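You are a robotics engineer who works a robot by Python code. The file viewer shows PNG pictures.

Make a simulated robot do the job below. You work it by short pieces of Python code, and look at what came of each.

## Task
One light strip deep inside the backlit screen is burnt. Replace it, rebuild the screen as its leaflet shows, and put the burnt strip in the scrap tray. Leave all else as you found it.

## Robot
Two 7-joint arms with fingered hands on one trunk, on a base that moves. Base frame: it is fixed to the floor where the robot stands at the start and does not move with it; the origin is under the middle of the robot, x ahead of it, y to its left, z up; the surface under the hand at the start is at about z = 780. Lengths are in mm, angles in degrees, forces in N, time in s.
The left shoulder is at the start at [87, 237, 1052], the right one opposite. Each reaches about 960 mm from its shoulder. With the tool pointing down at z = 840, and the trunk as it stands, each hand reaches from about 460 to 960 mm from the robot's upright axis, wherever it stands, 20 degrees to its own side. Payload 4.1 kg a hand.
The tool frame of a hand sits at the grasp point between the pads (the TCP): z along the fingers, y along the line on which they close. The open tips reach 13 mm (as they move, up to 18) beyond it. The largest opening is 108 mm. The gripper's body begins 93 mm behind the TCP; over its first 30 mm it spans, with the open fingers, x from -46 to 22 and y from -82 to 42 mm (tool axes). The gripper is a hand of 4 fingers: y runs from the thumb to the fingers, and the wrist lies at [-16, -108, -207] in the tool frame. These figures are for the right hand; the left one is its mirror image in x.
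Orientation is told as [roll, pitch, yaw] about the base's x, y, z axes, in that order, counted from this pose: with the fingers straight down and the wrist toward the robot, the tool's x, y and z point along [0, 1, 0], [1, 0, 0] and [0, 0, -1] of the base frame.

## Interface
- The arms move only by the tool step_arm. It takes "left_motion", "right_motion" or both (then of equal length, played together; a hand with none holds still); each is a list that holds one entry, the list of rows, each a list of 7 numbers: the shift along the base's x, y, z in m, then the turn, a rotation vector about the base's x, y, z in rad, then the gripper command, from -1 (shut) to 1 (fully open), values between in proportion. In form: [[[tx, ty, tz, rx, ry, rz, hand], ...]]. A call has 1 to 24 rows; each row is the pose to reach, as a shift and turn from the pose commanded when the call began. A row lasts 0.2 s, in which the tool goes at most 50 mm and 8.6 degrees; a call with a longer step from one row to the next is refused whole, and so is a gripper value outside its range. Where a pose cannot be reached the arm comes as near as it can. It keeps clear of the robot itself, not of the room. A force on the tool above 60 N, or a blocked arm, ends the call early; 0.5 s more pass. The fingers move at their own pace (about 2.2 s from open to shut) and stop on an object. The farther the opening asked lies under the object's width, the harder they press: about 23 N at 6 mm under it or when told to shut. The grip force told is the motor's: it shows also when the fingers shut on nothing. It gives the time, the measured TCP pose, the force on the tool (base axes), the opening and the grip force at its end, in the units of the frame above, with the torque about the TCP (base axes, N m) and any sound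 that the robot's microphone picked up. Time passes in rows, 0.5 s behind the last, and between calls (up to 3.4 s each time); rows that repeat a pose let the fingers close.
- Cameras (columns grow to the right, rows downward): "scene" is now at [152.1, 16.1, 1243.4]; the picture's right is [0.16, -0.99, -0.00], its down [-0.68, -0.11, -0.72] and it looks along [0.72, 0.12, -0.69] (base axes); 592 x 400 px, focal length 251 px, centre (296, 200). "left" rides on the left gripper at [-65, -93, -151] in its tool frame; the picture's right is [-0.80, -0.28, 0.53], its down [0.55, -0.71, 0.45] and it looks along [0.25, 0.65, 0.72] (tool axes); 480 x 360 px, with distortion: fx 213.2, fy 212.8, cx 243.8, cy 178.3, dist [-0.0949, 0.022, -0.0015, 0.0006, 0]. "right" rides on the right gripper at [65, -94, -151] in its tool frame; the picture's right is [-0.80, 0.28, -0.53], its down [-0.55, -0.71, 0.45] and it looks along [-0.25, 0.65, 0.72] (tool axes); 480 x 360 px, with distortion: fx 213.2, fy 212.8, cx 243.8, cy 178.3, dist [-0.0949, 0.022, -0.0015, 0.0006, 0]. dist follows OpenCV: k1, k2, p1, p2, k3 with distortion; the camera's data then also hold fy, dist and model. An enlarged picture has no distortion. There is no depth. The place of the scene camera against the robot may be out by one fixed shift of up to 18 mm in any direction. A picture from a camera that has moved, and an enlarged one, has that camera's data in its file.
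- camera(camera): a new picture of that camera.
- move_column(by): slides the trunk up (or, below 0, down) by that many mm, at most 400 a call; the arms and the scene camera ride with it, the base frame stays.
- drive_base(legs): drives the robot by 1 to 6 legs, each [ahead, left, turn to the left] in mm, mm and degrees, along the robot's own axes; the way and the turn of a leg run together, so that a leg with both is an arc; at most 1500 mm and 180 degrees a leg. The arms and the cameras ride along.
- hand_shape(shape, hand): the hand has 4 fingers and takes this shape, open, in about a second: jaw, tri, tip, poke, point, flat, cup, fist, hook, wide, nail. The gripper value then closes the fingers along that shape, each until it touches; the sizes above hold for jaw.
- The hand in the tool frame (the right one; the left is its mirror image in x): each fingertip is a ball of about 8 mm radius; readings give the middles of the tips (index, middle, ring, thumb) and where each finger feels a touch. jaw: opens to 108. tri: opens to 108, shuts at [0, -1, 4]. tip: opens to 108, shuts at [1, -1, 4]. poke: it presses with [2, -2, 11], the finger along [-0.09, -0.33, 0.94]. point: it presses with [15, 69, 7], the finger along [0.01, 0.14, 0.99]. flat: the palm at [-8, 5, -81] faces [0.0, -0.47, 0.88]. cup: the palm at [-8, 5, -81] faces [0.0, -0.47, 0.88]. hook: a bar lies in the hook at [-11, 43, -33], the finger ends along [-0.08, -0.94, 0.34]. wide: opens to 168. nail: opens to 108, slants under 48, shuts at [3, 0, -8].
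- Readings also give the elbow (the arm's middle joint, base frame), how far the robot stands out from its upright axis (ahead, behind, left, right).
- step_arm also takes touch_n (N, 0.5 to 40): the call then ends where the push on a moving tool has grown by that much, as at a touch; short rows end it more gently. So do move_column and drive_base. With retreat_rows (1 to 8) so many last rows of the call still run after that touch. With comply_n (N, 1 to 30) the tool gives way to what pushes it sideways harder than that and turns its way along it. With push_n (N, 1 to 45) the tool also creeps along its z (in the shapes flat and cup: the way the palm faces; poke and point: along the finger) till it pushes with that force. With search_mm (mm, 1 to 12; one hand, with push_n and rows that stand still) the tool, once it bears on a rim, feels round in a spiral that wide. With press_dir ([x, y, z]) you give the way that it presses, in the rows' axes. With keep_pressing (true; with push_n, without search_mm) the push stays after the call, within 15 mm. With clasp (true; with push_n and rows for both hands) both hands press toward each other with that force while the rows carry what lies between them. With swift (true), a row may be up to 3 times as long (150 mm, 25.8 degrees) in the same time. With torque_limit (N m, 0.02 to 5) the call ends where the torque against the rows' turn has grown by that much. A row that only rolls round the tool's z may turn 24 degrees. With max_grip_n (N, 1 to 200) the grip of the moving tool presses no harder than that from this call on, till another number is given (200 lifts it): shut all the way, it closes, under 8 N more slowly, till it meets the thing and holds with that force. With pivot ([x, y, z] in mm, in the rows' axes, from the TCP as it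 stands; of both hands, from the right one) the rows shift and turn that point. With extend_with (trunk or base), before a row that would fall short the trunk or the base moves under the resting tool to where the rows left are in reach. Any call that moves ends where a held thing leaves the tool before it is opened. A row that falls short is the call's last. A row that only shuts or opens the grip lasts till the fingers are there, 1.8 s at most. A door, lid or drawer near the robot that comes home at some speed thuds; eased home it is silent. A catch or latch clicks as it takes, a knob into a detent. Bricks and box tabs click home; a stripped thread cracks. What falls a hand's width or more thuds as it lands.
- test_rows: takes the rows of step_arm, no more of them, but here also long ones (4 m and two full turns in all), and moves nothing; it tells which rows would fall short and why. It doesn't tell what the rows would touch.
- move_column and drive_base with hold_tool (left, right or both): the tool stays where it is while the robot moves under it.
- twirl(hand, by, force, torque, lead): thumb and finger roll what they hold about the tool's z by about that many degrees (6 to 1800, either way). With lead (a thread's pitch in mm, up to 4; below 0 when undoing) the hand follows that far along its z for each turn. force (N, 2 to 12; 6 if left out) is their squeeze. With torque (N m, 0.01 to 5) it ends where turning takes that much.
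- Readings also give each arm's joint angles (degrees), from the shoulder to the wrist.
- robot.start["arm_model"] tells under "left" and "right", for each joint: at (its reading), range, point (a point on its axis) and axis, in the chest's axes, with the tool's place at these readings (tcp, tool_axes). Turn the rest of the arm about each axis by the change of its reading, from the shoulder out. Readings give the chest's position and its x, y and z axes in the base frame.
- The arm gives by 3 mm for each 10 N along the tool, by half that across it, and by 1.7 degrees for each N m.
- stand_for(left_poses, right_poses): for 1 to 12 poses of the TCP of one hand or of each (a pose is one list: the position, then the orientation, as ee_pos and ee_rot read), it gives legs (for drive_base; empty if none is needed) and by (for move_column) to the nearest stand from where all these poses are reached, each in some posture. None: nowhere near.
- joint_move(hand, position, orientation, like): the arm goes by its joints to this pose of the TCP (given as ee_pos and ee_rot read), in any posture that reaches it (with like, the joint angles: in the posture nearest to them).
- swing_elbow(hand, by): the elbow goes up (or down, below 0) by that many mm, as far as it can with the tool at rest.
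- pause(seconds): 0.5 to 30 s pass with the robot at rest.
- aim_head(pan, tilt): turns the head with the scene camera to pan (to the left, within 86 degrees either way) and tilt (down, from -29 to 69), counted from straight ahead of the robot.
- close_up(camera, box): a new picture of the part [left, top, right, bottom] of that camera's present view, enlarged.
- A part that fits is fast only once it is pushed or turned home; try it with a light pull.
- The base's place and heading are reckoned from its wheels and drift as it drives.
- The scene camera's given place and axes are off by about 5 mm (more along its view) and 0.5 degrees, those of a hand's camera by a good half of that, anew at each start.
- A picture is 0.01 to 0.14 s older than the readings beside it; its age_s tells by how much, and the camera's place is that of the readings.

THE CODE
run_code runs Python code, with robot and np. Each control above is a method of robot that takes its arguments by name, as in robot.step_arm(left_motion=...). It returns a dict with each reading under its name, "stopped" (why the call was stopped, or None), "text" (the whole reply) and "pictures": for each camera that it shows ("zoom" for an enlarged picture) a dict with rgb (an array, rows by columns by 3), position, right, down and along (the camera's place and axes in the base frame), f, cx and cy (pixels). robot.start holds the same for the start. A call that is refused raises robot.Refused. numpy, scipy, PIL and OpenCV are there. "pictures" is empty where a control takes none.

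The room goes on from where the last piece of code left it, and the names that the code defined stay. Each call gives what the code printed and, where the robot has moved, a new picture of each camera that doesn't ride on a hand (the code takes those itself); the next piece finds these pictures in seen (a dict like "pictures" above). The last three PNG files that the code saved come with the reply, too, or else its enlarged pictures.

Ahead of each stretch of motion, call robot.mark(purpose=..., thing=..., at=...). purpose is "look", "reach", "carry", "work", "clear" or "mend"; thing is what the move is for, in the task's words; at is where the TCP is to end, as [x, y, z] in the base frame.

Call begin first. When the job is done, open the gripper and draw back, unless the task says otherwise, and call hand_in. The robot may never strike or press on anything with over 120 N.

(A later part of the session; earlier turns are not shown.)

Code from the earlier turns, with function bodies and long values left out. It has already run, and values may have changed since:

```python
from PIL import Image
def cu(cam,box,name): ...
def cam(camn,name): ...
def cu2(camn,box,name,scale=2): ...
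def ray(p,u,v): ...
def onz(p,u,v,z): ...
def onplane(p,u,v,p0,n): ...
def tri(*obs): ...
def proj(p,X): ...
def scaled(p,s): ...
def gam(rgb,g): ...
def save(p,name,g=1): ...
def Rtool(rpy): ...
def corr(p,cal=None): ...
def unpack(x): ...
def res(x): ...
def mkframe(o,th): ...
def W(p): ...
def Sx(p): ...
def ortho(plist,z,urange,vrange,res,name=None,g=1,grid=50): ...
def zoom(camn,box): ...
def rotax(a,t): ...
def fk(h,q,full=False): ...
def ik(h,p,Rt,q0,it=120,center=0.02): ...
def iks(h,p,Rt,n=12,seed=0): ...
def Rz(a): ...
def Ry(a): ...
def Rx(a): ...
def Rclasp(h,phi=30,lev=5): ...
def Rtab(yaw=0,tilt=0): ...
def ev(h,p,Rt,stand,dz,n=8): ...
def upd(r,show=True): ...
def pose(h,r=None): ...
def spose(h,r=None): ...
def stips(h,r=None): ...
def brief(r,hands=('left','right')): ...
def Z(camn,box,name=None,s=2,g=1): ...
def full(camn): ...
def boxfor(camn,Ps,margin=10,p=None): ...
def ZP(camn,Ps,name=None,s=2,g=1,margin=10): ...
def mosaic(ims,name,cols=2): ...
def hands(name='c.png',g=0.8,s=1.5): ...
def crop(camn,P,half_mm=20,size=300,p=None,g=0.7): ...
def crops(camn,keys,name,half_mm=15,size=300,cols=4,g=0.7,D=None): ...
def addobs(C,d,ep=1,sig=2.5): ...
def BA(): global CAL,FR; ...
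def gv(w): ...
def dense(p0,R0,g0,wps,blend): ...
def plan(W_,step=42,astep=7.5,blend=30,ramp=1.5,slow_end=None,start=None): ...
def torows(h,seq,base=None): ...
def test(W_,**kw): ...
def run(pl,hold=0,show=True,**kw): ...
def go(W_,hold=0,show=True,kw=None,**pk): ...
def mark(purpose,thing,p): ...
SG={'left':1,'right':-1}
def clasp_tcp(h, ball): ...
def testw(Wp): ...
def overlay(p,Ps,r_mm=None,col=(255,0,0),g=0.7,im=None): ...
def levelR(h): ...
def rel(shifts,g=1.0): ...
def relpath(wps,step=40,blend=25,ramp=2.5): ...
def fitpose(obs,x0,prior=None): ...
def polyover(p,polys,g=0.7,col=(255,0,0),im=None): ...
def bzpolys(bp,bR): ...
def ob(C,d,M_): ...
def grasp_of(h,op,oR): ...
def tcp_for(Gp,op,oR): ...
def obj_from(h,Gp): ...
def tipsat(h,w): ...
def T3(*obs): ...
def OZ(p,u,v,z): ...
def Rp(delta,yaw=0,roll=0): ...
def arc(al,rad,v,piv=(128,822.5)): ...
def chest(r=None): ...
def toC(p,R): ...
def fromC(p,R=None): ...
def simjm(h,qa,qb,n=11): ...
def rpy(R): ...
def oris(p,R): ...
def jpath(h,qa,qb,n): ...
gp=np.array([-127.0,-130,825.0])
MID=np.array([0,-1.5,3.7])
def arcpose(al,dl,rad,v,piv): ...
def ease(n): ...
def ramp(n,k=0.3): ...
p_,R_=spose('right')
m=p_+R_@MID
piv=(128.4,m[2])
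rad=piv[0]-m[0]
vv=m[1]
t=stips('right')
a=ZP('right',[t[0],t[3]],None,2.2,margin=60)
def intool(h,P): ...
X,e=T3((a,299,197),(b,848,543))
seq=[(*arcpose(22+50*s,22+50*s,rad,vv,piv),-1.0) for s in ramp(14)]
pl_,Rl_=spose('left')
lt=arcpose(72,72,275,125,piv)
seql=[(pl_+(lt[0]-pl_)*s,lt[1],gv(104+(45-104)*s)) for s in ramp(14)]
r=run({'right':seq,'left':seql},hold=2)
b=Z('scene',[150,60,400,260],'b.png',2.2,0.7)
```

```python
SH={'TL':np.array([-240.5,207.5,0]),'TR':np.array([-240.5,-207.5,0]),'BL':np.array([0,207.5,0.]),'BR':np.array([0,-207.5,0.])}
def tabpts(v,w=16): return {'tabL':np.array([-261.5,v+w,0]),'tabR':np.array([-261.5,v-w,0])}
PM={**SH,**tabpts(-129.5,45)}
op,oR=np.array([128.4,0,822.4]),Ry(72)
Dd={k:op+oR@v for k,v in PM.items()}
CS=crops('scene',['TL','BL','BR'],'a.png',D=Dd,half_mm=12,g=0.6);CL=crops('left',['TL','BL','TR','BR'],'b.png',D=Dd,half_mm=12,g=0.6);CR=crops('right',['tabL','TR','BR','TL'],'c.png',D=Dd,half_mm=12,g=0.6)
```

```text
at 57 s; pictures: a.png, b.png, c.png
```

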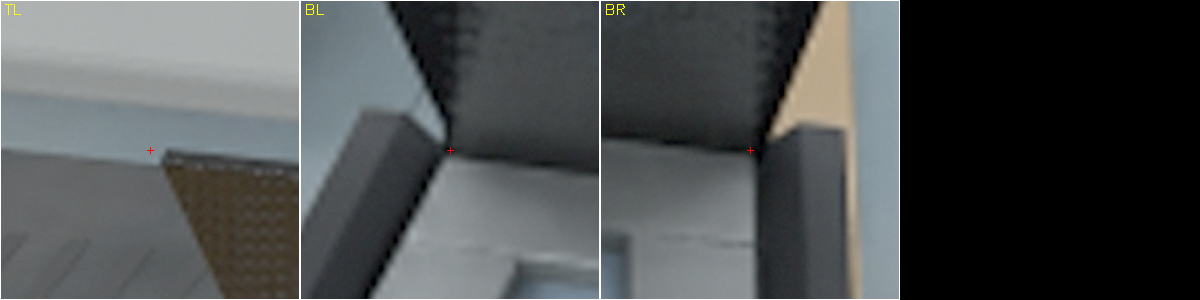

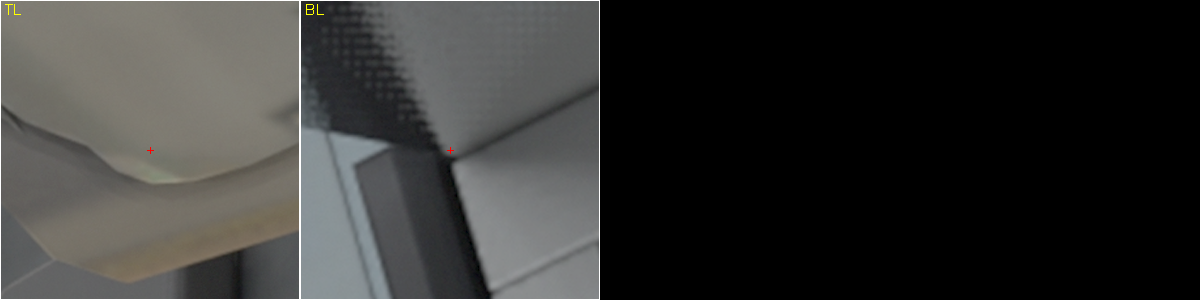

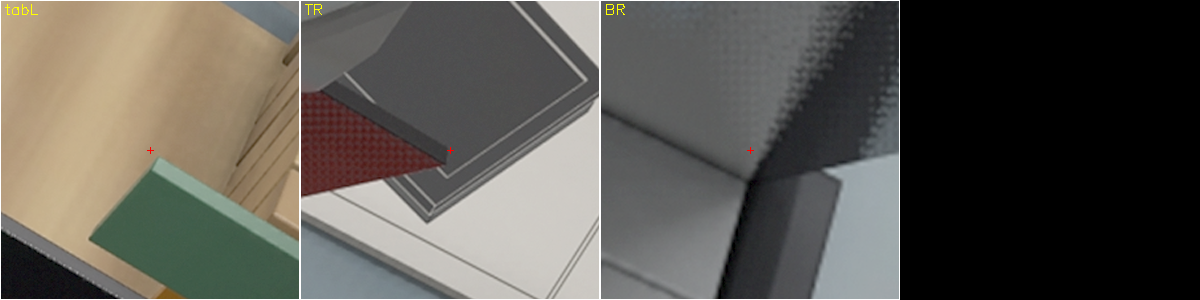

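```python
lt=arcpose(72,72,227,125,piv)
mark("reach","panel of the screen",lt[0])
r=go({'left':[(*lt,gv(22))]},step=14,ramp=1.5)
r=run({'left':[(*lt,-1.0)]},hold=4)
print(r['left_fingertips'])
for h in SG: print(h,(stips(h)-op)@oR)
```

```text
t 58.8 stopped: None
  left S [  60.3  125.2 1041.1] F [-1.  -0.2 -0.3] T [0.03, 0.02, -0.04] open 23.4 grip 1.4 q [79, 73, -88, 124, 28, -62, 93]
   right_touch [[5.2, 0.6, 3.6], [-10.5, 0.1, 2.3], None, [0.6, -1.9, 2.9]]
   left joints allow a turn about the tool's z of [50.0, -90.0]
   err left [ 1.8  0.2 -1.2] [0.1, -0.1, -0.03]
t 60.3 stopped: None
  left S [  57.8  124.  1041.9] F [1.9 1.2 0.1] T [0.02, -0.03, -0.02] open 0.0 grip 23.1 q [79, 73, -88, 125, 28, -62, 93]
   left_mean force [0.25, 0.41, 0.14]
   left_touch [[-9.6, 0.2, 3.5], [8.0, -0.6, 4.2], None, [-1.8, -1.5, 2.3]]
   right_mean force [-0.21, 0.76, -2.96]
   right_touch [[11.9, -1.1, 3.7], [-10.6, 0.2, 3.7], None, [1.0, -2.1, 2.5]]
   left joints allow a turn about the tool's z of [50.0, -90.0]
   err left [-0.8 -1.  -0.4] [0.19, -0.1, 0.0]
[[-9.5, 5.2, 4.8], [8.3, 4.3, 3.9], [26.8, -7.2, -62.3], [-1.7, -8.3, 2.8]]
left [[-225.8  114.5    5.8]
 [-226.7  132.3    5. ]
 [-293.   150.6   -6.6]
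 [-227.8  122.3   -7.6]]
right [[-252.  -120.5    5.8]
 [-254.3 -143.3    6.2]
 [-326.9 -158.9   -3.2]
 [-253.6 -130.8   -5.5]]
at 60 s; pictures: scene
```

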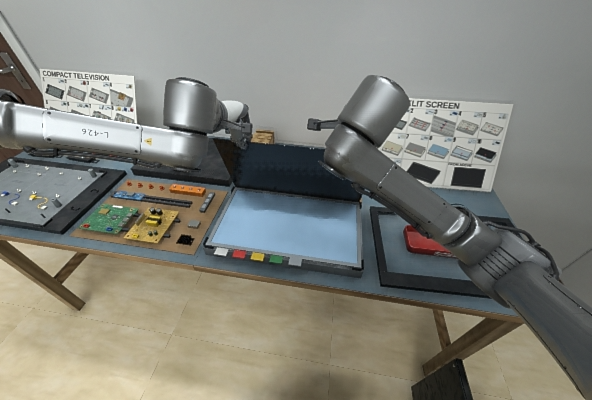

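```python
def objplan(Gs,start,wps,grips=None,**kw):
    pl=plan({'left':[(np.array(w[0],float),w[1],None) for w in wps]},start={'left':start},**kw)['left']
    return {h:[(*tcp_for(Gp,p,R),-1.0) for p,R,_ in pl] for h,Gp in Gs.items()}
def testpl(pl):
    n=len(next(iter(pl.values())));ii=np.unique(np.round(np.linspace(0,n-1,min(n,24))).astype(int))
    r=robot.test_rows(**{h+'_motion':[torows(h,[s[i] for i in ii])] for h,s in pl.items()});print(n,'rows:',r['text'].split('\n')[0]);return 'every row' in r['text']
Gs={h:grasp_of(h,op,oR) for h in SG}
wps=[([128.4,0,823],Ry(80)),([128.4,0,872],Ry(81)),([299,0,885],Ry(81)),([299,0,868],Ry(81))]
pl=objplan(Gs,(op,oR),wps,step=18,astep=2.5,blend=[0,25,8],ramp=2.5)
ok=testpl(pl)
mark("carry","panel of the screen",pl['right'][-1][0])
if ok: r=run(pl,hold=1)
op,oR=obj_from('right',Gs['right']);print(op,obj_from('left',Gs['left'])[0])
def shpolys(op,oR,M_=None):
    D_={k:op+oR@v for k,v in (M_ or SH).items()};return [[D_[k] for k in('TL','TR','BR','BL','TL')]]
b=Z('scene',[200,60,400,220],None,2.2);Image.fromarray(polyover(b,shpolys(op,oR))).save('a.png')
l,rr=Z('left',[0,0,480,360],None,1.5),Z('right',[0,0,480,360],None,1.5);mosaic([polyover(l,shpolys(op,oR)),polyover(rr,shpolys(op,oR))],'b.png')
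```

```text
19 rows: every row is in reach
t 65.6 stopped: None
  left S [ 265.4  123.5 1096. ] F [ 0.6  0.5 -1.4] T [-0.03, -0.02, -0.06] open 0.0 grip 22.7 q [93, 49, -88, 70, 68, -50, 54]
  right S [ 259.7 -130.6 1122.2] F [-0.4 -0.3 -2.1] T [-0.01, -0.01, 0.03] open 0.0 grip 23.2 q [83, 14, -39, 53, 28, -77, 44]
   left_touch [[-9.0, -0.7, 2.5], [10.1, 0.4, 3.9], None, [-0.9, -1.3, 2.5]]
   right_touch [[8.9, 0.7, 4.4], [-10.3, -0.3, 2.4], None, [0.7, -0.7, 3.7]]
   left joints allow a turn about the tool's z of [50.0, -70.0]
   right joints allow a turn about the tool's z of [30.0, -50.0]
   err left [ 1.8 -0.5  0.2] [-0.09, 0.4, 0.08]
   err right [-0.5  1.7  0.8] [0.17, 0.1, 0.21]
[297.6   2.6 869.1] [299.4  -0.8 868.1]
at 66 s; pictures: scene, a.png, b.png
```

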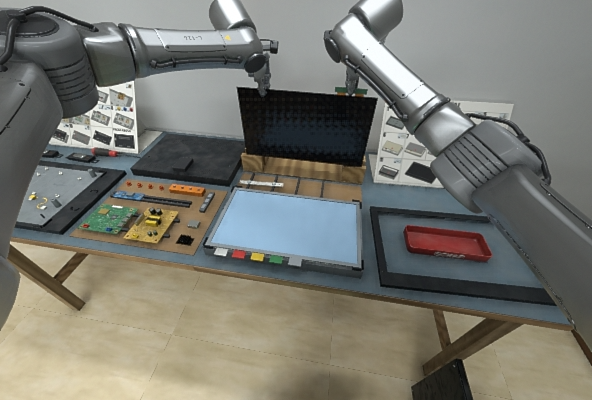

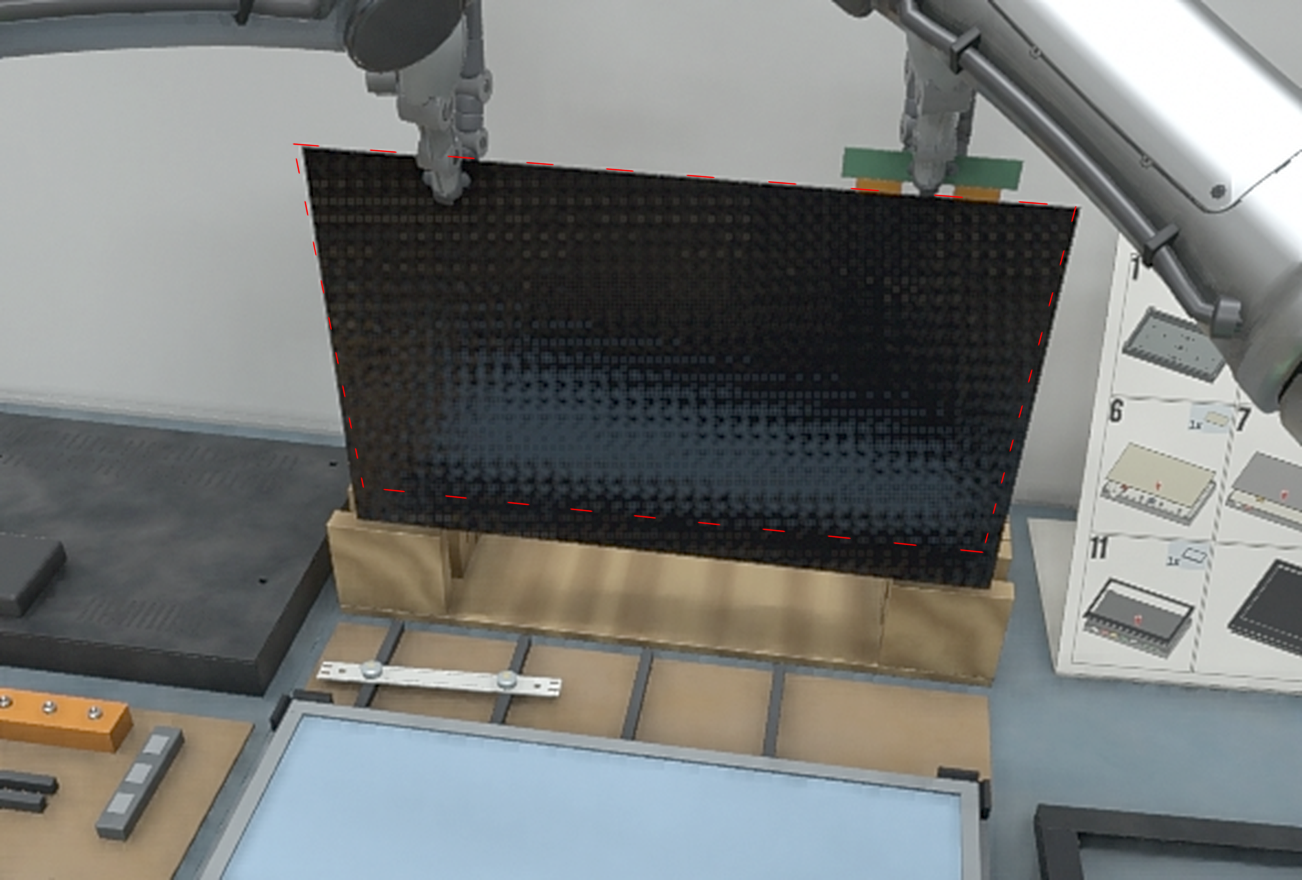

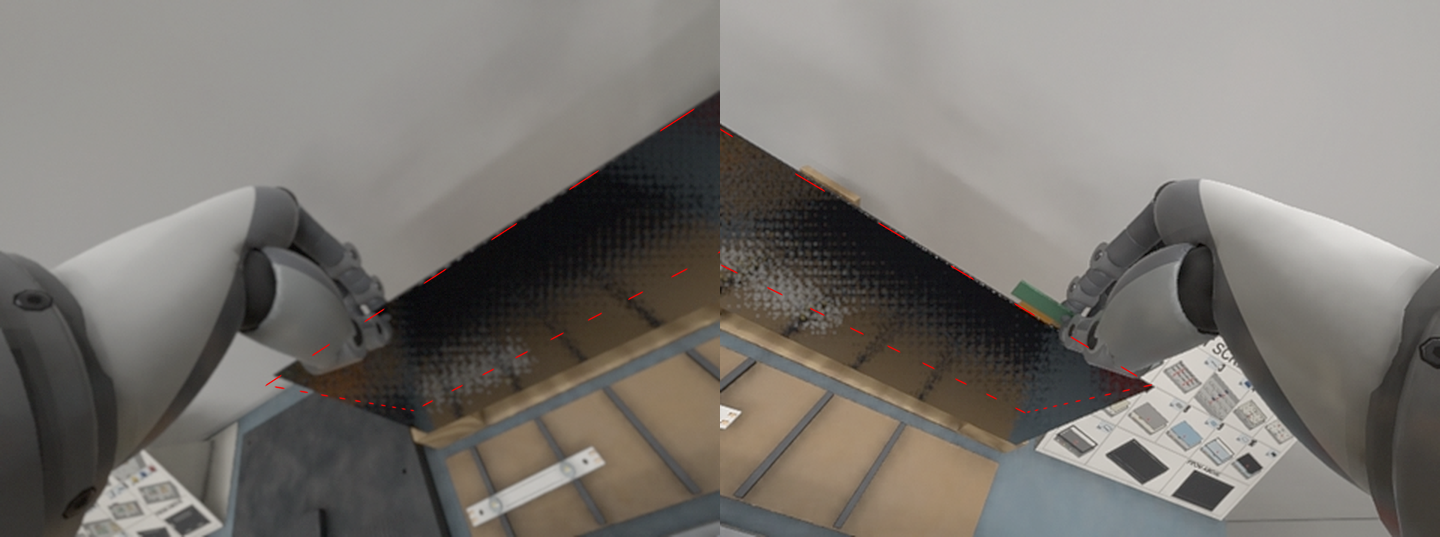

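```python
obs=[(SH['BL'],b,357,519),(SH['BR'],b,992,589),(SH['TL'],b,302,148),(SH['TR'],b,1080,208),(SH['BR'],rr,293,444),(SH['BL'],l,411,427),(SH['TR'],rr,433,386),(SH['TL'],l,273,375)]
op,oR=fitpose(obs,[270,0,866,0,88,0])
for k in SH: print(k,op+oR@SH[k])
for h in SG: print(h,(stips(h)-op)@oR)
```

```text
fit [268.14, -0.98, 863.81, 0.74, 89.02, -1.32] res [1.8, -3.2, -3.8, -0.8, -0.3, -2.0, -2.5, 0.6, 2.7, -1.2, 13.7, 2.8, -1.3, 1.8, -0.7, -1.2]
TL [ 268.8  208.1 1103. ]
TR [ 259.3 -206.8 1105.6]
BL [272.9 206.5 862.5]
BR [ 263.4 -208.4  865.1]
left [[-229.5  113.9    3.2]
 [-230.   132.4    2.8]
 [-303.6  149.2  -15.2]
 [-230.4  121.2   -8.7]]
right [[-253.7 -122.6    4.5]
 [-255.  -141.5    4.6]
 [-326.7 -159.1  -14.5]
 [-254.3 -130.7   -7. ]]
at 66 s; pictures: none, as the robot has not moved
```

```python
def gripin(h,op,oR):
    p,R=spose(h);return (p+R@MID-op)@oR
def hinge_wps(GP,wps):   # wps: (bottom u, bottom z, sheet angle, hand angle)
    out={}
    for h,g in GP.items():
        out[h]=[]
        for u,z,al,dl in wps:
            R=Rp(dl);out[h].append((np.array([u,0,z])+Ry(al)@g-R@MID,R,-1.0))
    return out
GP={h:gripin(h,op,oR) for h in SG};print(GP)
for h in GP: GP[h][2]=0
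Wp=hinge_wps(GP,[(300,867,90,82),(300,838,90,82)])
ok=testpl(plan(Wp,step=10))
r=go(Wp,step=9,blend=4,ramp=2,hold=1)
b=Z('scene',[225,120,385,210],'a.png',2.2,0.7)
```

```text
{'left': array([-229.2,  122.9,   -2.6]), 'right': array([-253.7, -131.4,   -2. ])}
8 rows: every row is in reach
t 67.3 stopped: None
  left S [ 301.   124.3 1097.6] F [-0.8  1.8 -1.7] T [0.02, 0.0, -0.03] open 0.0 grip 22.9 q [93, 41, -86, 54, 76, -50, 42]
  right S [ 300.7 -131.8 1123.8] F [ 0.3 -2.1 -1.8] T [-0.0, 0.02, 0.07] open 0.0 grip 23.0 q [99, 7, -63, 18, 59, -59, 36]
   left_touch [[-9.4, -0.1, 2.7], [10.0, -0.6, 4.0], None, [-1.1, -2.4, 3.7]]
   right_touch [[8.2, 0.0, 4.6], [-10.1, 0.2, 2.0], None, [0.6, -1.2, 3.0]]
   right hand out of reach, approached as far as the arm can row 6 (row 6: the arm is stretched; short by 7.0 mm and 0.0 degrees)
   left joints allow a turn about the tool's z of [20.0, -40.0]
   right joints allow a turn about the tool's z of [0.0, -10.0]
   err left [ 0.   1.4 26.6] [-0.2, -0.1, -0.09]
   err right [-0.3 -0.4 28.2] [-0.2, -0.1, -0.29]
at 67 s; pictures: scene, a.png
```

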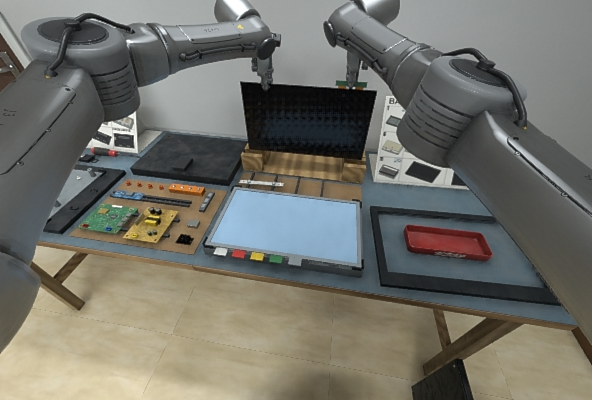

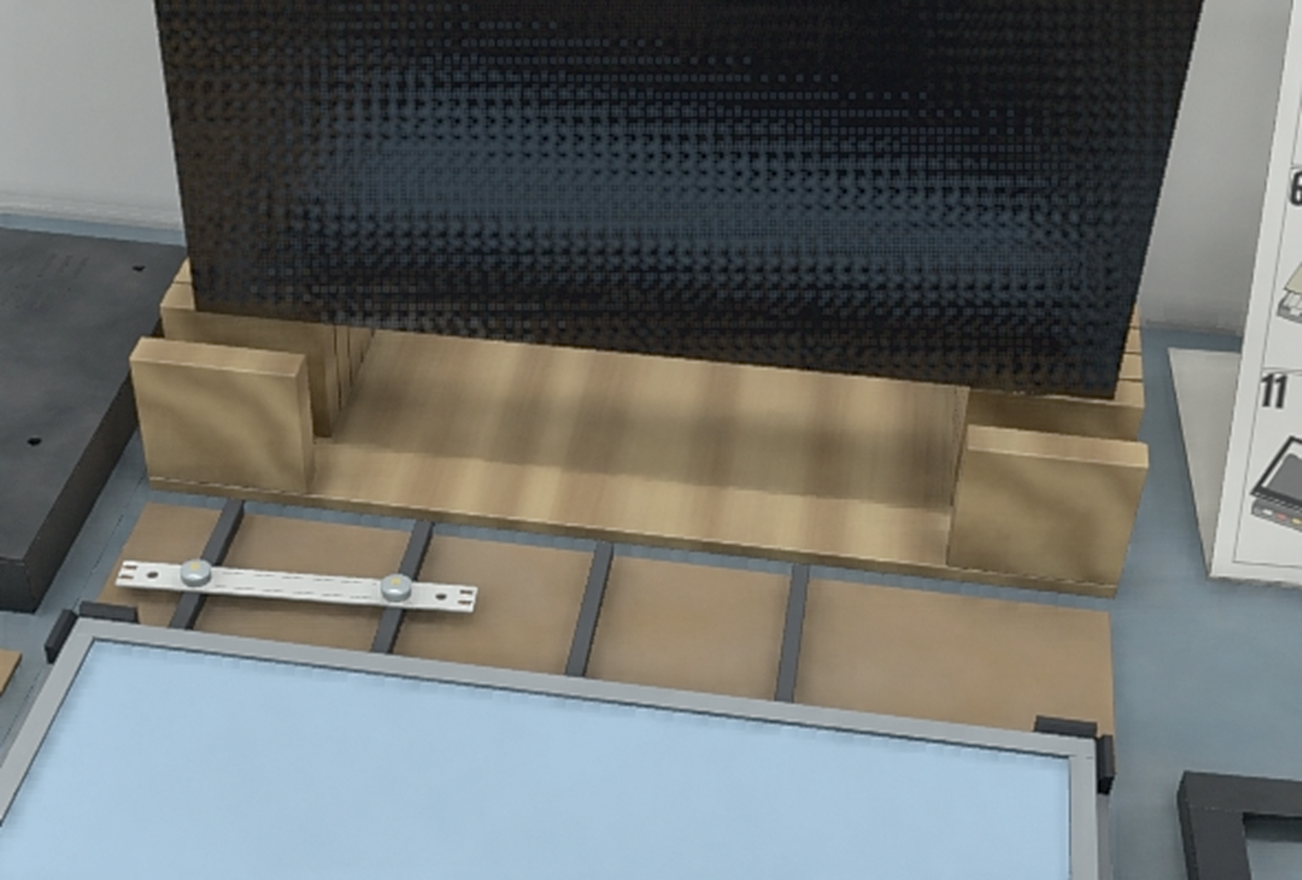

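```python
zb=np.mean([ (spose(h)[0]+spose(h)[1]@MID)[2]+GP[h][0] for h in SG]);print(zb)
print(OZ(b,197,308,zb),OZ(b,1115,397,zb))
Wp=hinge_wps(GP,[(298,845,90,76),(298,800,90,75),(299.5,793.5,78,73),(309.5,791.5,70.2,70)])
ok=testpl(plan(Wp,step=10))
```

```text
865.3744123412341
[299.4 204.1 865.4] [ 304.4 -212.1  865.4]
16 rows: every row is in reach
at 67 s; pictures: scene
```

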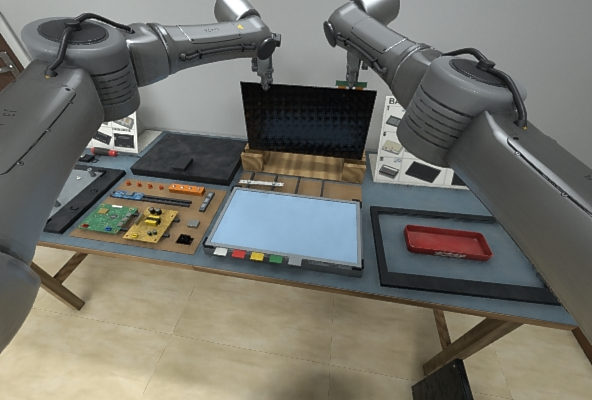

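```python
mark("carry","panel of the screen",Wp['right'][-1][0])
r=go(Wp,step=11,blend=5,ramp=2,hold=2)
op,oR=np.array([309.5,0,791.5]),Ry(70.2)
b=Z('scene',[200,60,400,220],None,2.2);Image.fromarray(polyover(b,shpolys(op,oR))).save('a.png')
l,rr=Z('left',[0,0,480,360],None,1.5),Z('right',[0,0,480,360],None,1.5);mosaic([polyover(l,shpolys(op,oR)),polyover(rr,shpolys(op,oR))],'b.png')
```

```text
t 71.2 stopped: None
  left S [ 229.7  123.7 1011.1] F [-1.9  2.4 -1.5] T [-0.02, -0.04, -0.01] open 0.0 grip 23.6 q [79, 55, -87, 87, 32, -46, 82]
  right S [ 219.3 -132.3 1034.7] F [ 2.7 -2.3 -0.4] T [-0.02, -0.07, 0.05] open 0.0 grip 22.7 q [66, 20, -49, 78, 14, -74, 61]
   left_mean force [-2.73, 2.41, -1.49]
   left_touch [[-9.0, -0.3, 3.3], [9.3, -1.5, 3.7], None, [-1.4, -2.5, 2.7]]
   right_mean force [3.37, -1.6, -0.36]
   right_touch [[8.5, -0.4, 4.4], [-10.6, 0.3, 2.9], None, [0.5, -1.3, 2.1]]
   left joints allow a turn about the tool's z of [30.0, -110.0]
   right joints allow a turn about the tool's z of [80.0, -100.0]
   err left [-2.3  0.7 -0. ] [0.19, -0.1, 0.01]
   err right [-4.4 -0.9  0.5] [0.19, 0.0, 0.11]
at 71 s; pictures: scene, a.png, b.png
```

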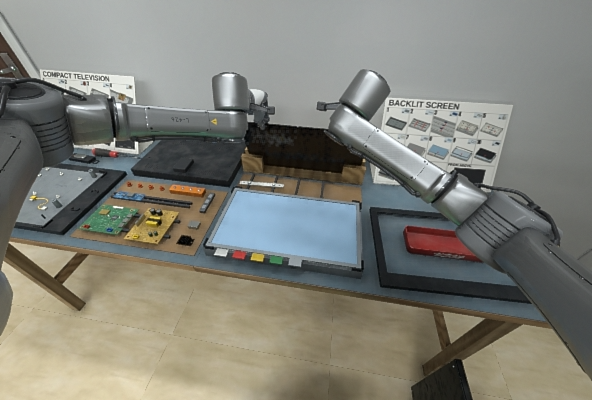

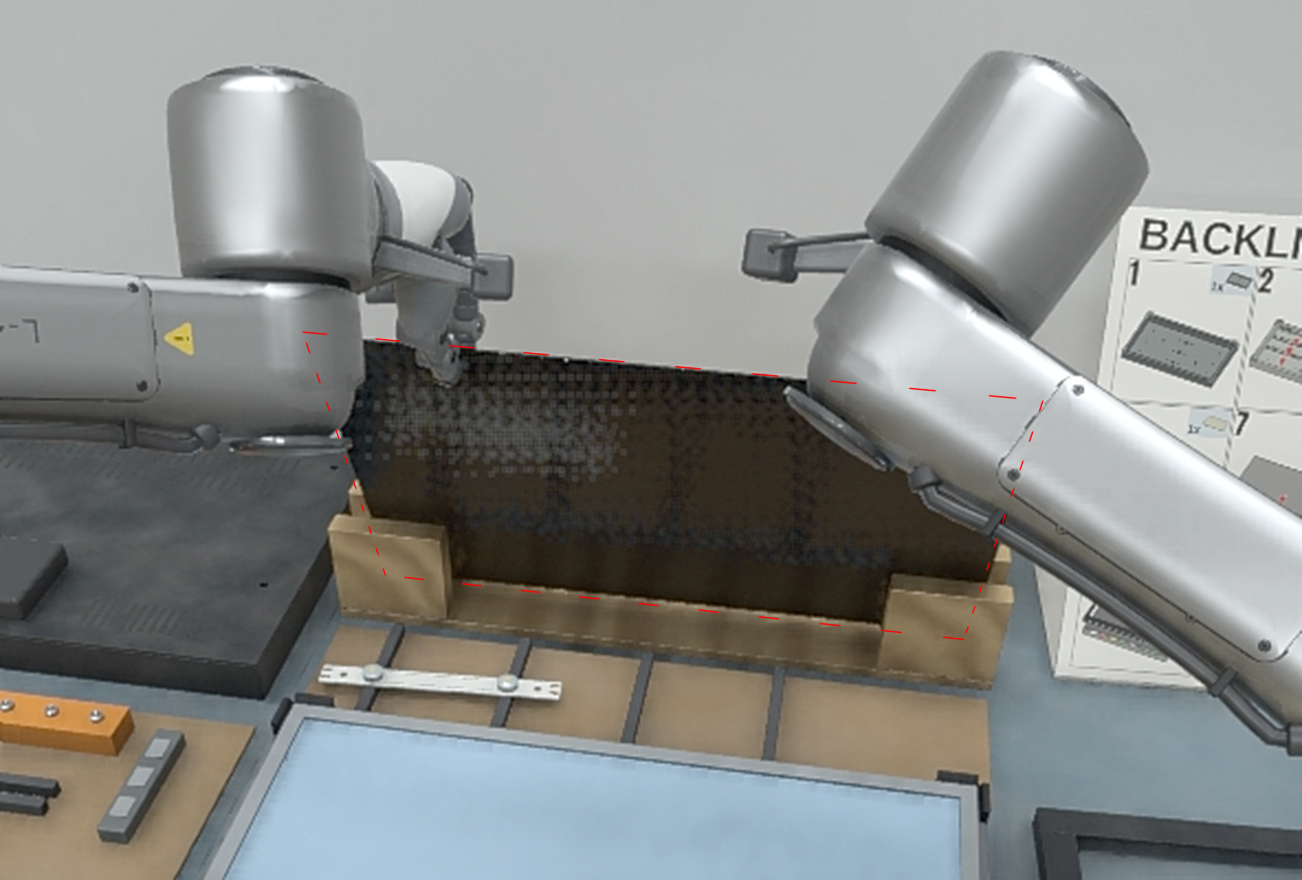

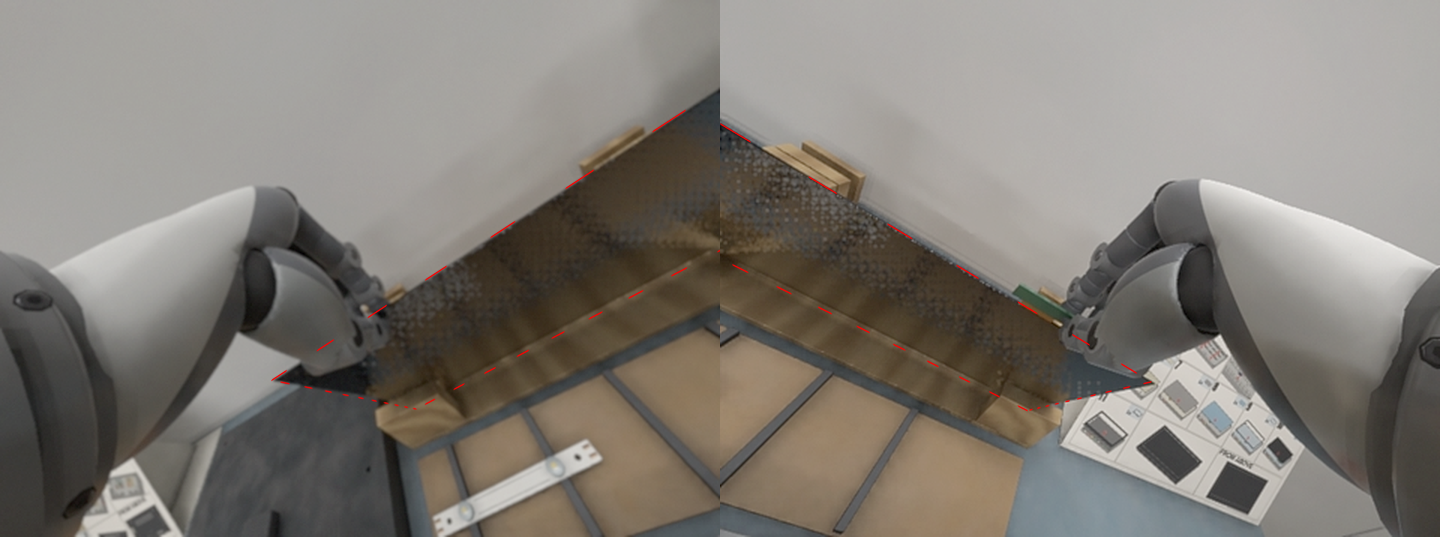

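```python
PANEL_REL={h:spose(h) for h in SG}
cur={h:spose(h) for h in SG}
mark("clear","panel of the screen",cur['right'][0]-cur['right'][1][:,2]*35)
seq={h:[(cur[h][0],cur[h][1],gv(w)) for w in (10,20,28)]+[(cur[h][0]-cur[h][1][:,2]*d,cur[h][1],gv(28)) for d in (5,18,32,38)] for h in SG}
r=run(seq)
op,oR=np.array([310.5,0,789.2]),Ry(69.5)
b=Z('scene',[200,60,400,220],None,2.2);Image.fromarray(polyover(b,shpolys(op,oR))).save('a.png')
l,rr=Z('left',[0,0,480,360],None,1.5),Z('right',[0,0,480,360],None,1.5);mosaic([polyover(l,shpolys(op,oR)),polyover(rr,shpolys(op,oR))],'b.png')
```

```text
t 75.7 stopped: None
  left S [ 217.4  122.6 1048.6] F [ 0.7 -0.2  0. ] T [0.01, 0.01, 0.01] open 25.4 grip 0.1 q [81, 58, -86, 92, 35, -49, 80]
  right S [ 205.9 -131.3 1070.3] F [-0.2 -0.   0.3] T [0.02, -0.02, 0.02] open 24.5 grip 0.1 q [68, 21, -47, 82, 16, -79, 60]
   left joints allow a turn about the tool's z of [30.0, -110.0]
   right joints allow a turn about the tool's z of [80.0, -100.0]
   err left [ 0.7 -1.   1.8] [0.0, 0.0, 0.0]
   err right [-0.4  1.1 -0.1] [-0.0, -0.0, -0.2]
at 76 s; pictures: scene, a.png, b.png
```

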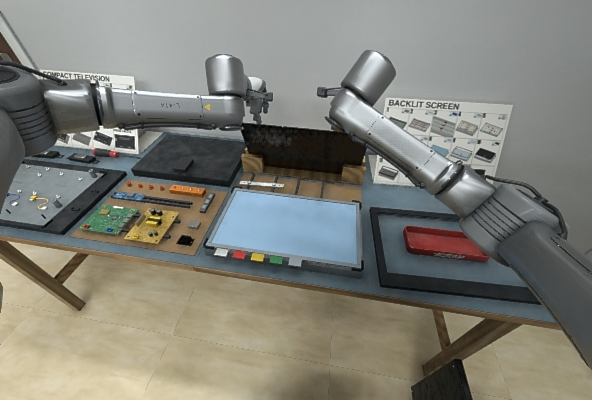

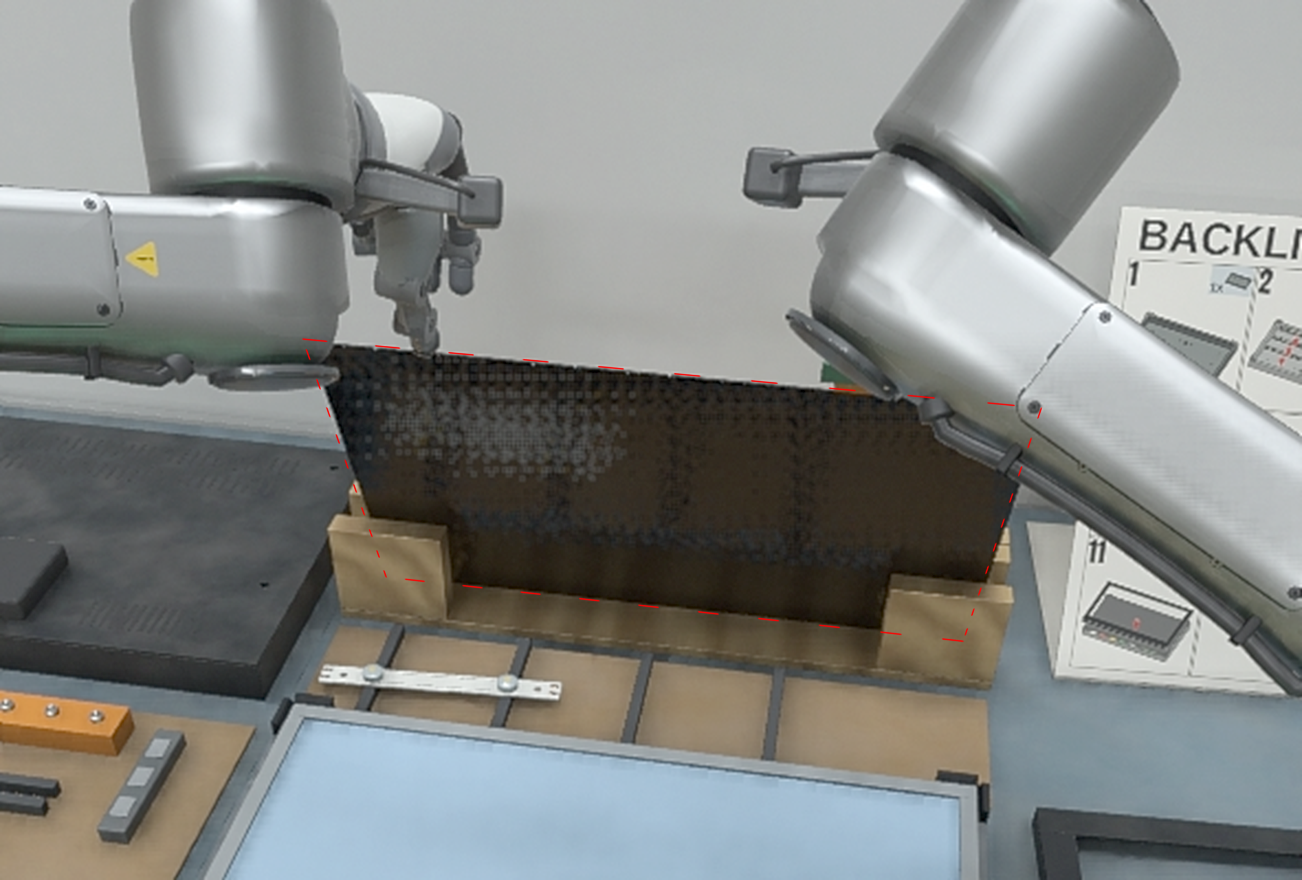

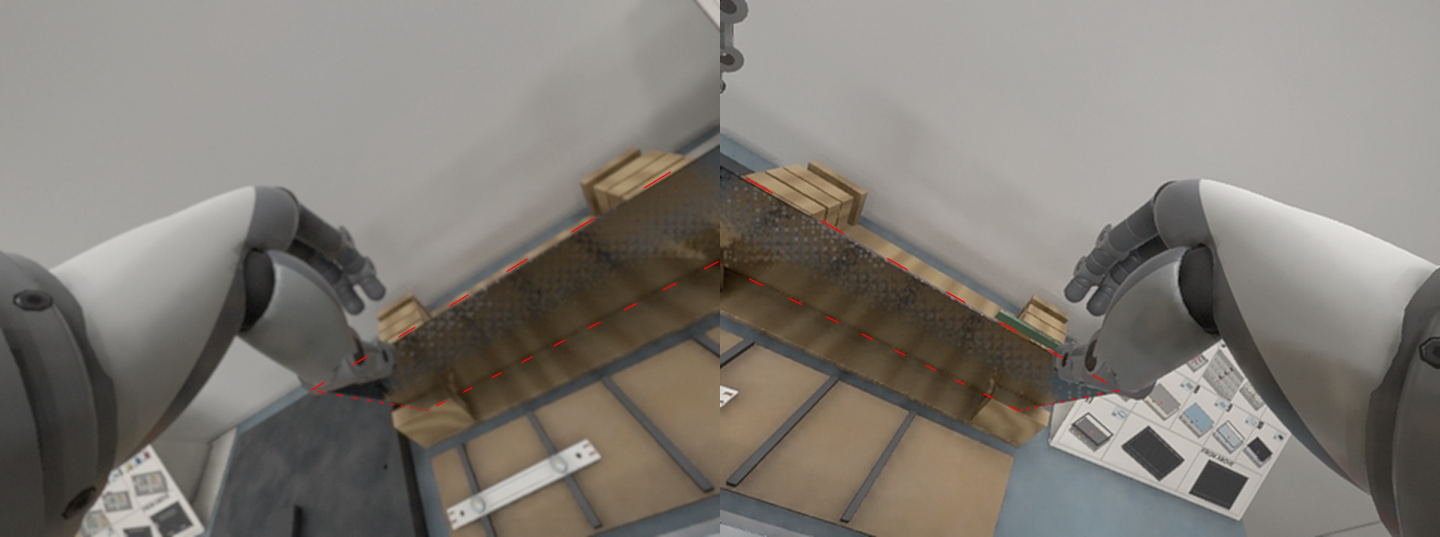

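```python
TAB={'frame':(-39.5,820.5),'blue':(10,818.8),'grey':(60,818.0),'diffuser':(110,816.7),'reflector':(160,815.4)}
def tabgrip(name,u=-126.6,dl=22):
    v,z=TAB[name];return np.array([u,v,z+2.3]),Rp(dl)
gp,gR=tabgrip('frame')
WAITR=(np.array([70,-320,1060.]),Rp(72))
pr_,Rr_=spose('right');pl_,Rl_=spose('left')
Wp={'left':[(pl_+[-120,-50,-10],Rp(58),gv(26)),(gp+[-38,0,60],Rp(25),gv(22)),(gp+[-34,0,0],gR,gv(22)),(gp,gR,gv(22))],
    'right':[(pr_+[-70,-90,5],Rp(71),gv(26)),(*WAITR,gv(30)),(*WAITR,gv(30)),(*WAITR,gv(30))]}
pl=plan(Wp,blend=[60,25,15],ramp=3,step=38);ok=testpl(pl)
mark("reach","middle frame of the screen",gp)
if ok:
    r=run(pl,hold=1)
    print(stips('left'))
    t=stips('left');a=ZP('left',[t[0],t[3]],None,2.2,margin=60);Image.fromarray(overlay(a,t[[0,1,3]],8)).save('a.png')
```

```text
17 rows: every row is in reach
t 80.1 stopped: None
  left S [-125.9  -38.3  821.7] F [-0.1 -0.9 -0.5] T [-0.0, 0.02, -0.01] open 20.9 grip 0.1 q [28, 33, -92, 99, -76, -94, 114]
  right S [  70.2 -320.7 1058.2] F [-0.5 -0.   0. ] T [-0.0, -0.01, 0.01] open 27.3 grip 0.1 q [47, 45, -34, 120, 24, -89, 56]
   left joints allow a turn about the tool's z of [220.0, -110.0]
   right joints allow a turn about the tool's z of [40.0, -240.0]
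   err left [ 0.7  1.2 -1.1] [-0.11, 0.3, 0.06]
   err right [ 0.2 -0.7 -1.8] [0.0, 0.0, 0.44]
[[-114.2  -47.7  837.8]
 [-115.2  -28.4  836.6]
 [-184.4  -11.8  837.9]
 [-130.   -37.7  801.1]]
at 80 s; pictures: scene, a.png
```

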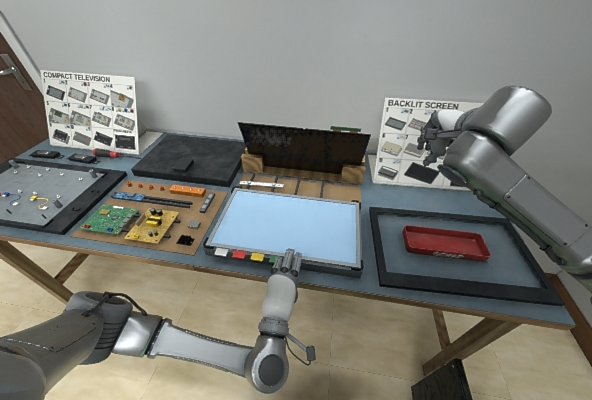

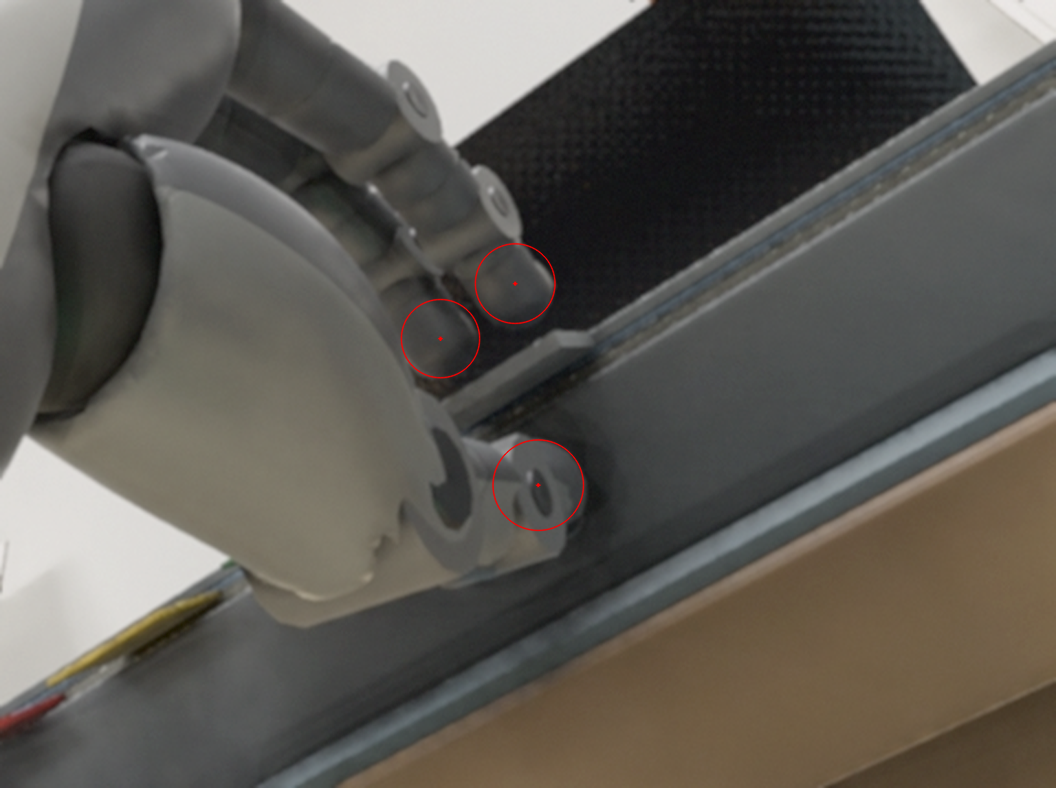

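```python
def pinch(h,p,R,hold=4):
    r=run({h:[(p,R,-1.0)]},hold=hold);print(r[h+'_fingertips'],stips(h)[[0,1,3]]);return r
r=pinch('left',gp,gR)
def arcinfo(h):
    p_,R_=spose(h);m=p_+R_@MID;return (128.4,m[2]),128.4-m[0],m[1]
piv,rad,vv=arcinfo('left');print(piv,rad,vv)
seq=[(*arcpose(22*s,22,rad,vv,piv),-1.0) for s in ramp(9)]
mark("work","middle frame of the screen",seq[-1][0])
r=run({'left':seq},hold=2)
print(r['left_fingertips'])
b=Z('scene',[188,150,380,290],'b.png',2.2,0.7)
t=stips('left');a=ZP('left',[t[0],t[3]],None,2.2,margin=60);Image.fromarray(overlay(a,t[[0,1,3]],8)).save('a.png')
```

```text
t 81.6 stopped: None
  left S [-126.2  -39.4  822. ] F [-1.  -0.5  0.7] T [-0.02, -0.17, 0.0] open 0.0 grip 23.2 q [28, 33, -92, 99, -77, -94, 113]
   left_mean force [-1.04, -0.34, 0.04]
   left_touch [[-9.8, 2.5, 5.9], [6.1, 4.4, 9.3], None, [-2.4, -5.8, 1.4]]
   right_mean force [0.05, 0.13, -0.02]
   left joints allow a turn about the tool's z of [220.0, -110.0]
   err left [ 0.4  0.1 -0.8] [0.04, -0.3, -0.17]
[[-10.0, 7.2, 3.8], [8.8, 7.2, 3.3], [27.1, -6.8, -64.1], [-1.2, -8.1, 3.0]] [[-120.1  -49.5  827.3]
 [-120.5  -30.7  827.5]
 [-126.4  -40.6  813.4]]
(128.4, np.float64(819.2382402244643)) 251.7438066782175 -39.443877360991515
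t 84.1 stopped: None
  left S [-109.   -38.9  916.7] F [-0.   0.6  0.4] T [-0.01, 0.03, 0.03] open 0.0 grip 22.5 q [33, 36, -88, 113, -71, -94, 102]
   left_mean force [-0.14, -0.03, -0.13]
   left_touch [[-10.1, 1.8, 3.8], [5.9, 2.0, 2.7], None, [-1.7, -0.8, 3.4]]
   right_mean force [0.15, 0.08, 0.09]
   left joints allow a turn about the tool's z of [200.0, -120.0]
   err left [-1.1  0.6  0.4] [-0.15, 0.1, -0.03]
[[-10.3, 6.6, 4.7], [5.7, 7.1, 2.8], [28.1, -4.2, -71.1], [-0.9, -5.4, 2.3]]
at 84 s; pictures: scene, b.png, a.png
```

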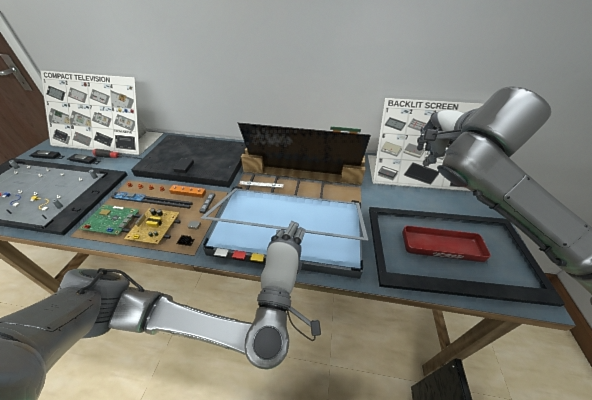

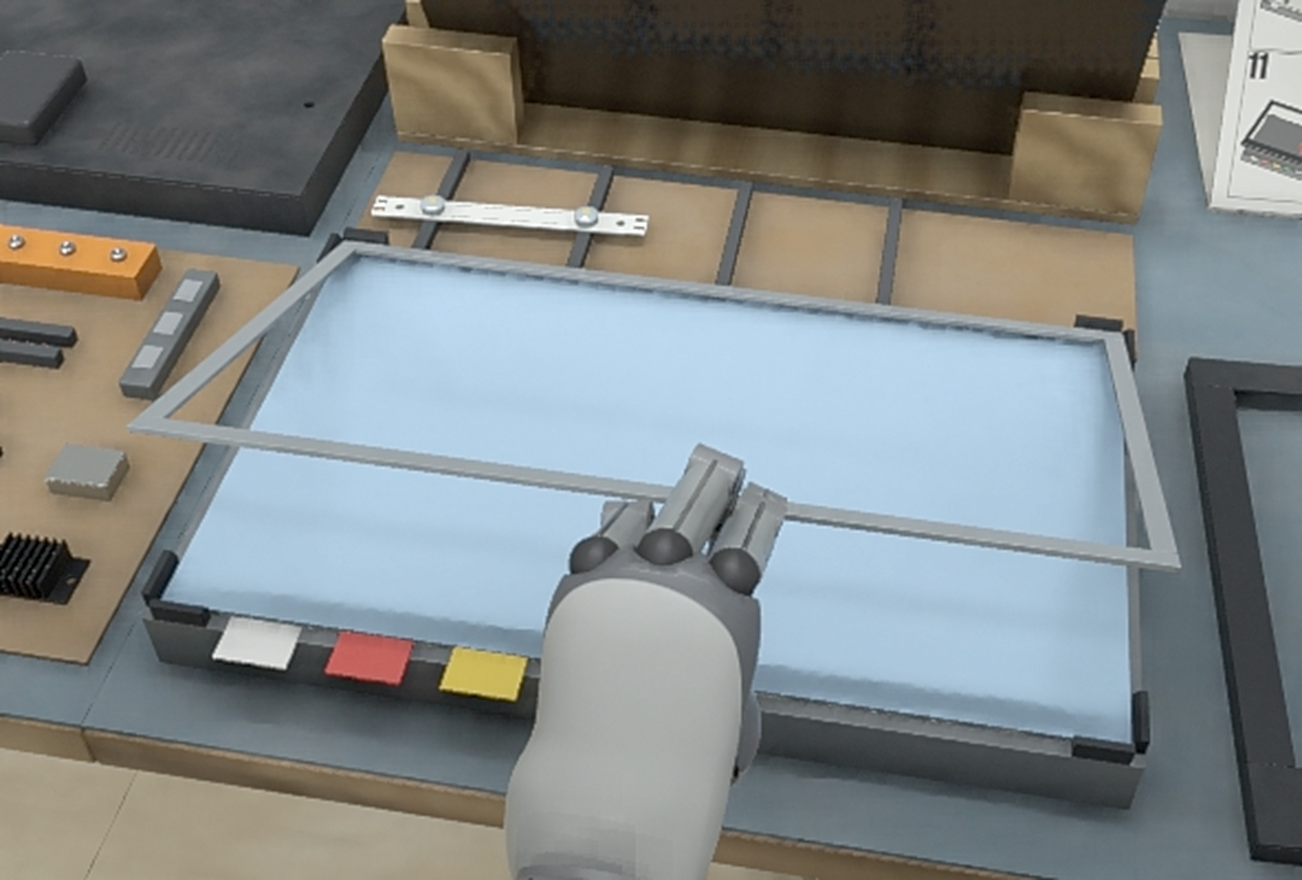

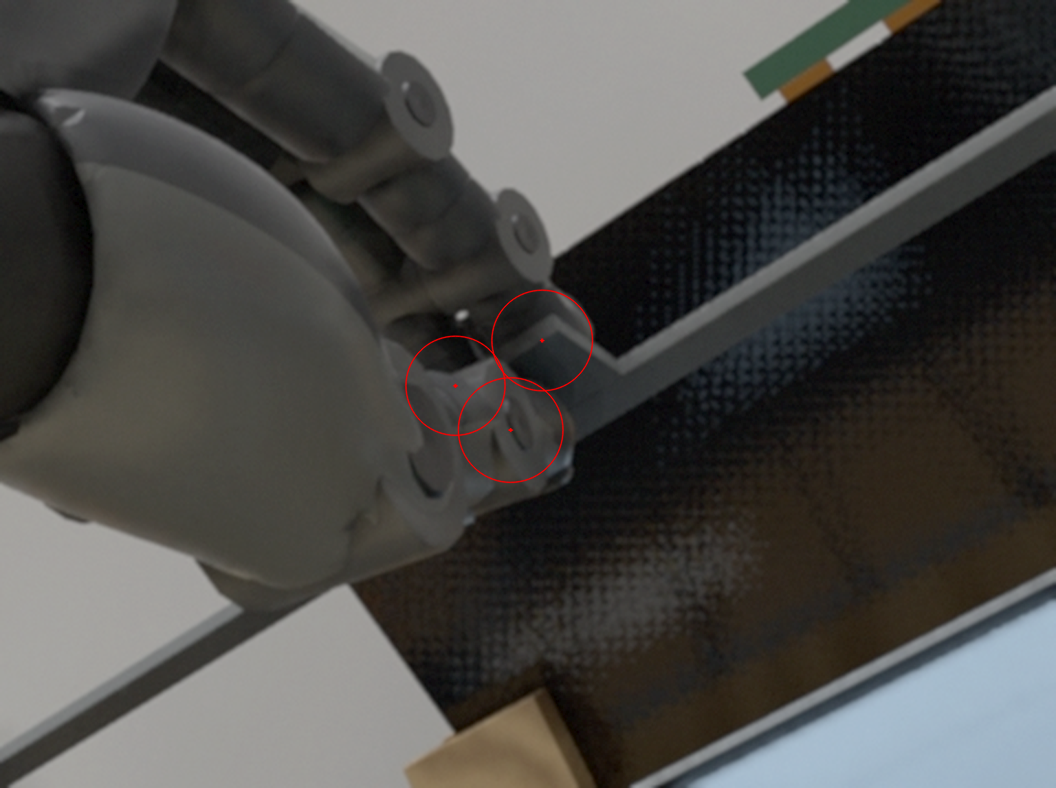

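```python
def swing(h,a0,a1,d0,d1,n,piv,rad,vv):
    return [(*arcpose(a0+(a1-a0)*s,d0+(d1-d0)*s,rad,vv,piv),-1.0) for s in ramp(n)]
seq=swing('left',22,88,22,78,16,piv,rad,vv)
r=run({'left':seq},hold=1)
op,oR=np.array([piv[0],0,piv[1]]),Ry(88)
b=Z('scene',[170,60,400,240],None,2.2);Image.fromarray(polyover(b,shpolys(op,oR))).save('a.png')
GP={'left':np.array([-rad,vv,0])}
OVER=[(132,1000,90,78),(165,1072,90,76),(248,1072,90,76),(275,985,90,77),(302,872,90,78)]
pl=plan(hinge_wps(GP,OVER),step=32,blend=45,ramp=4);ok=testpl(pl)
for p,R,g in pl['left']: print((p+R@MID-[0,0,rad])[[0,2]],end=' ')
```

```text
t 88.0 stopped: None
  left S [ 122.3  -39.3 1073.9] F [ 0.2  0.4 -1.1] T [-0.0, 0.03, -0.02] open 0.0 grip 23.0 q [66, 33, -49, 102, 29, -92, 65]
   left_touch [[-7.4, 2.8, 2.3], [6.7, 2.3, 2.9], None, [-1.4, -1.3, 4.6]]
   left joints allow a turn about the tool's z of [150.0, -40.0]
   err left [ 2.   0.1 -0.9] [0.2, -0.1, -0.02]
21 rows: every row is in reach
[121.9 823.2] [122.6 835.5] [123.7 855.4] [125.3 882.7] [127.1 913.7] [128.8 944.6] [131.4 975.5] [ 137.5 1005.8] [ 148. 1035.] [ 166.4 1059.6] [ 194.7 1071.2] [ 225.4 1069.3] [ 250.3 1051.7] [ 263.  1023.6] [271.7 993.9] [279.8 964. ] [287.2 933.9] [293.5 907.5] [298.1 888.4] [300.9 876.6] [302. 872.]
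at 88 s; pictures: scene, a.png
```

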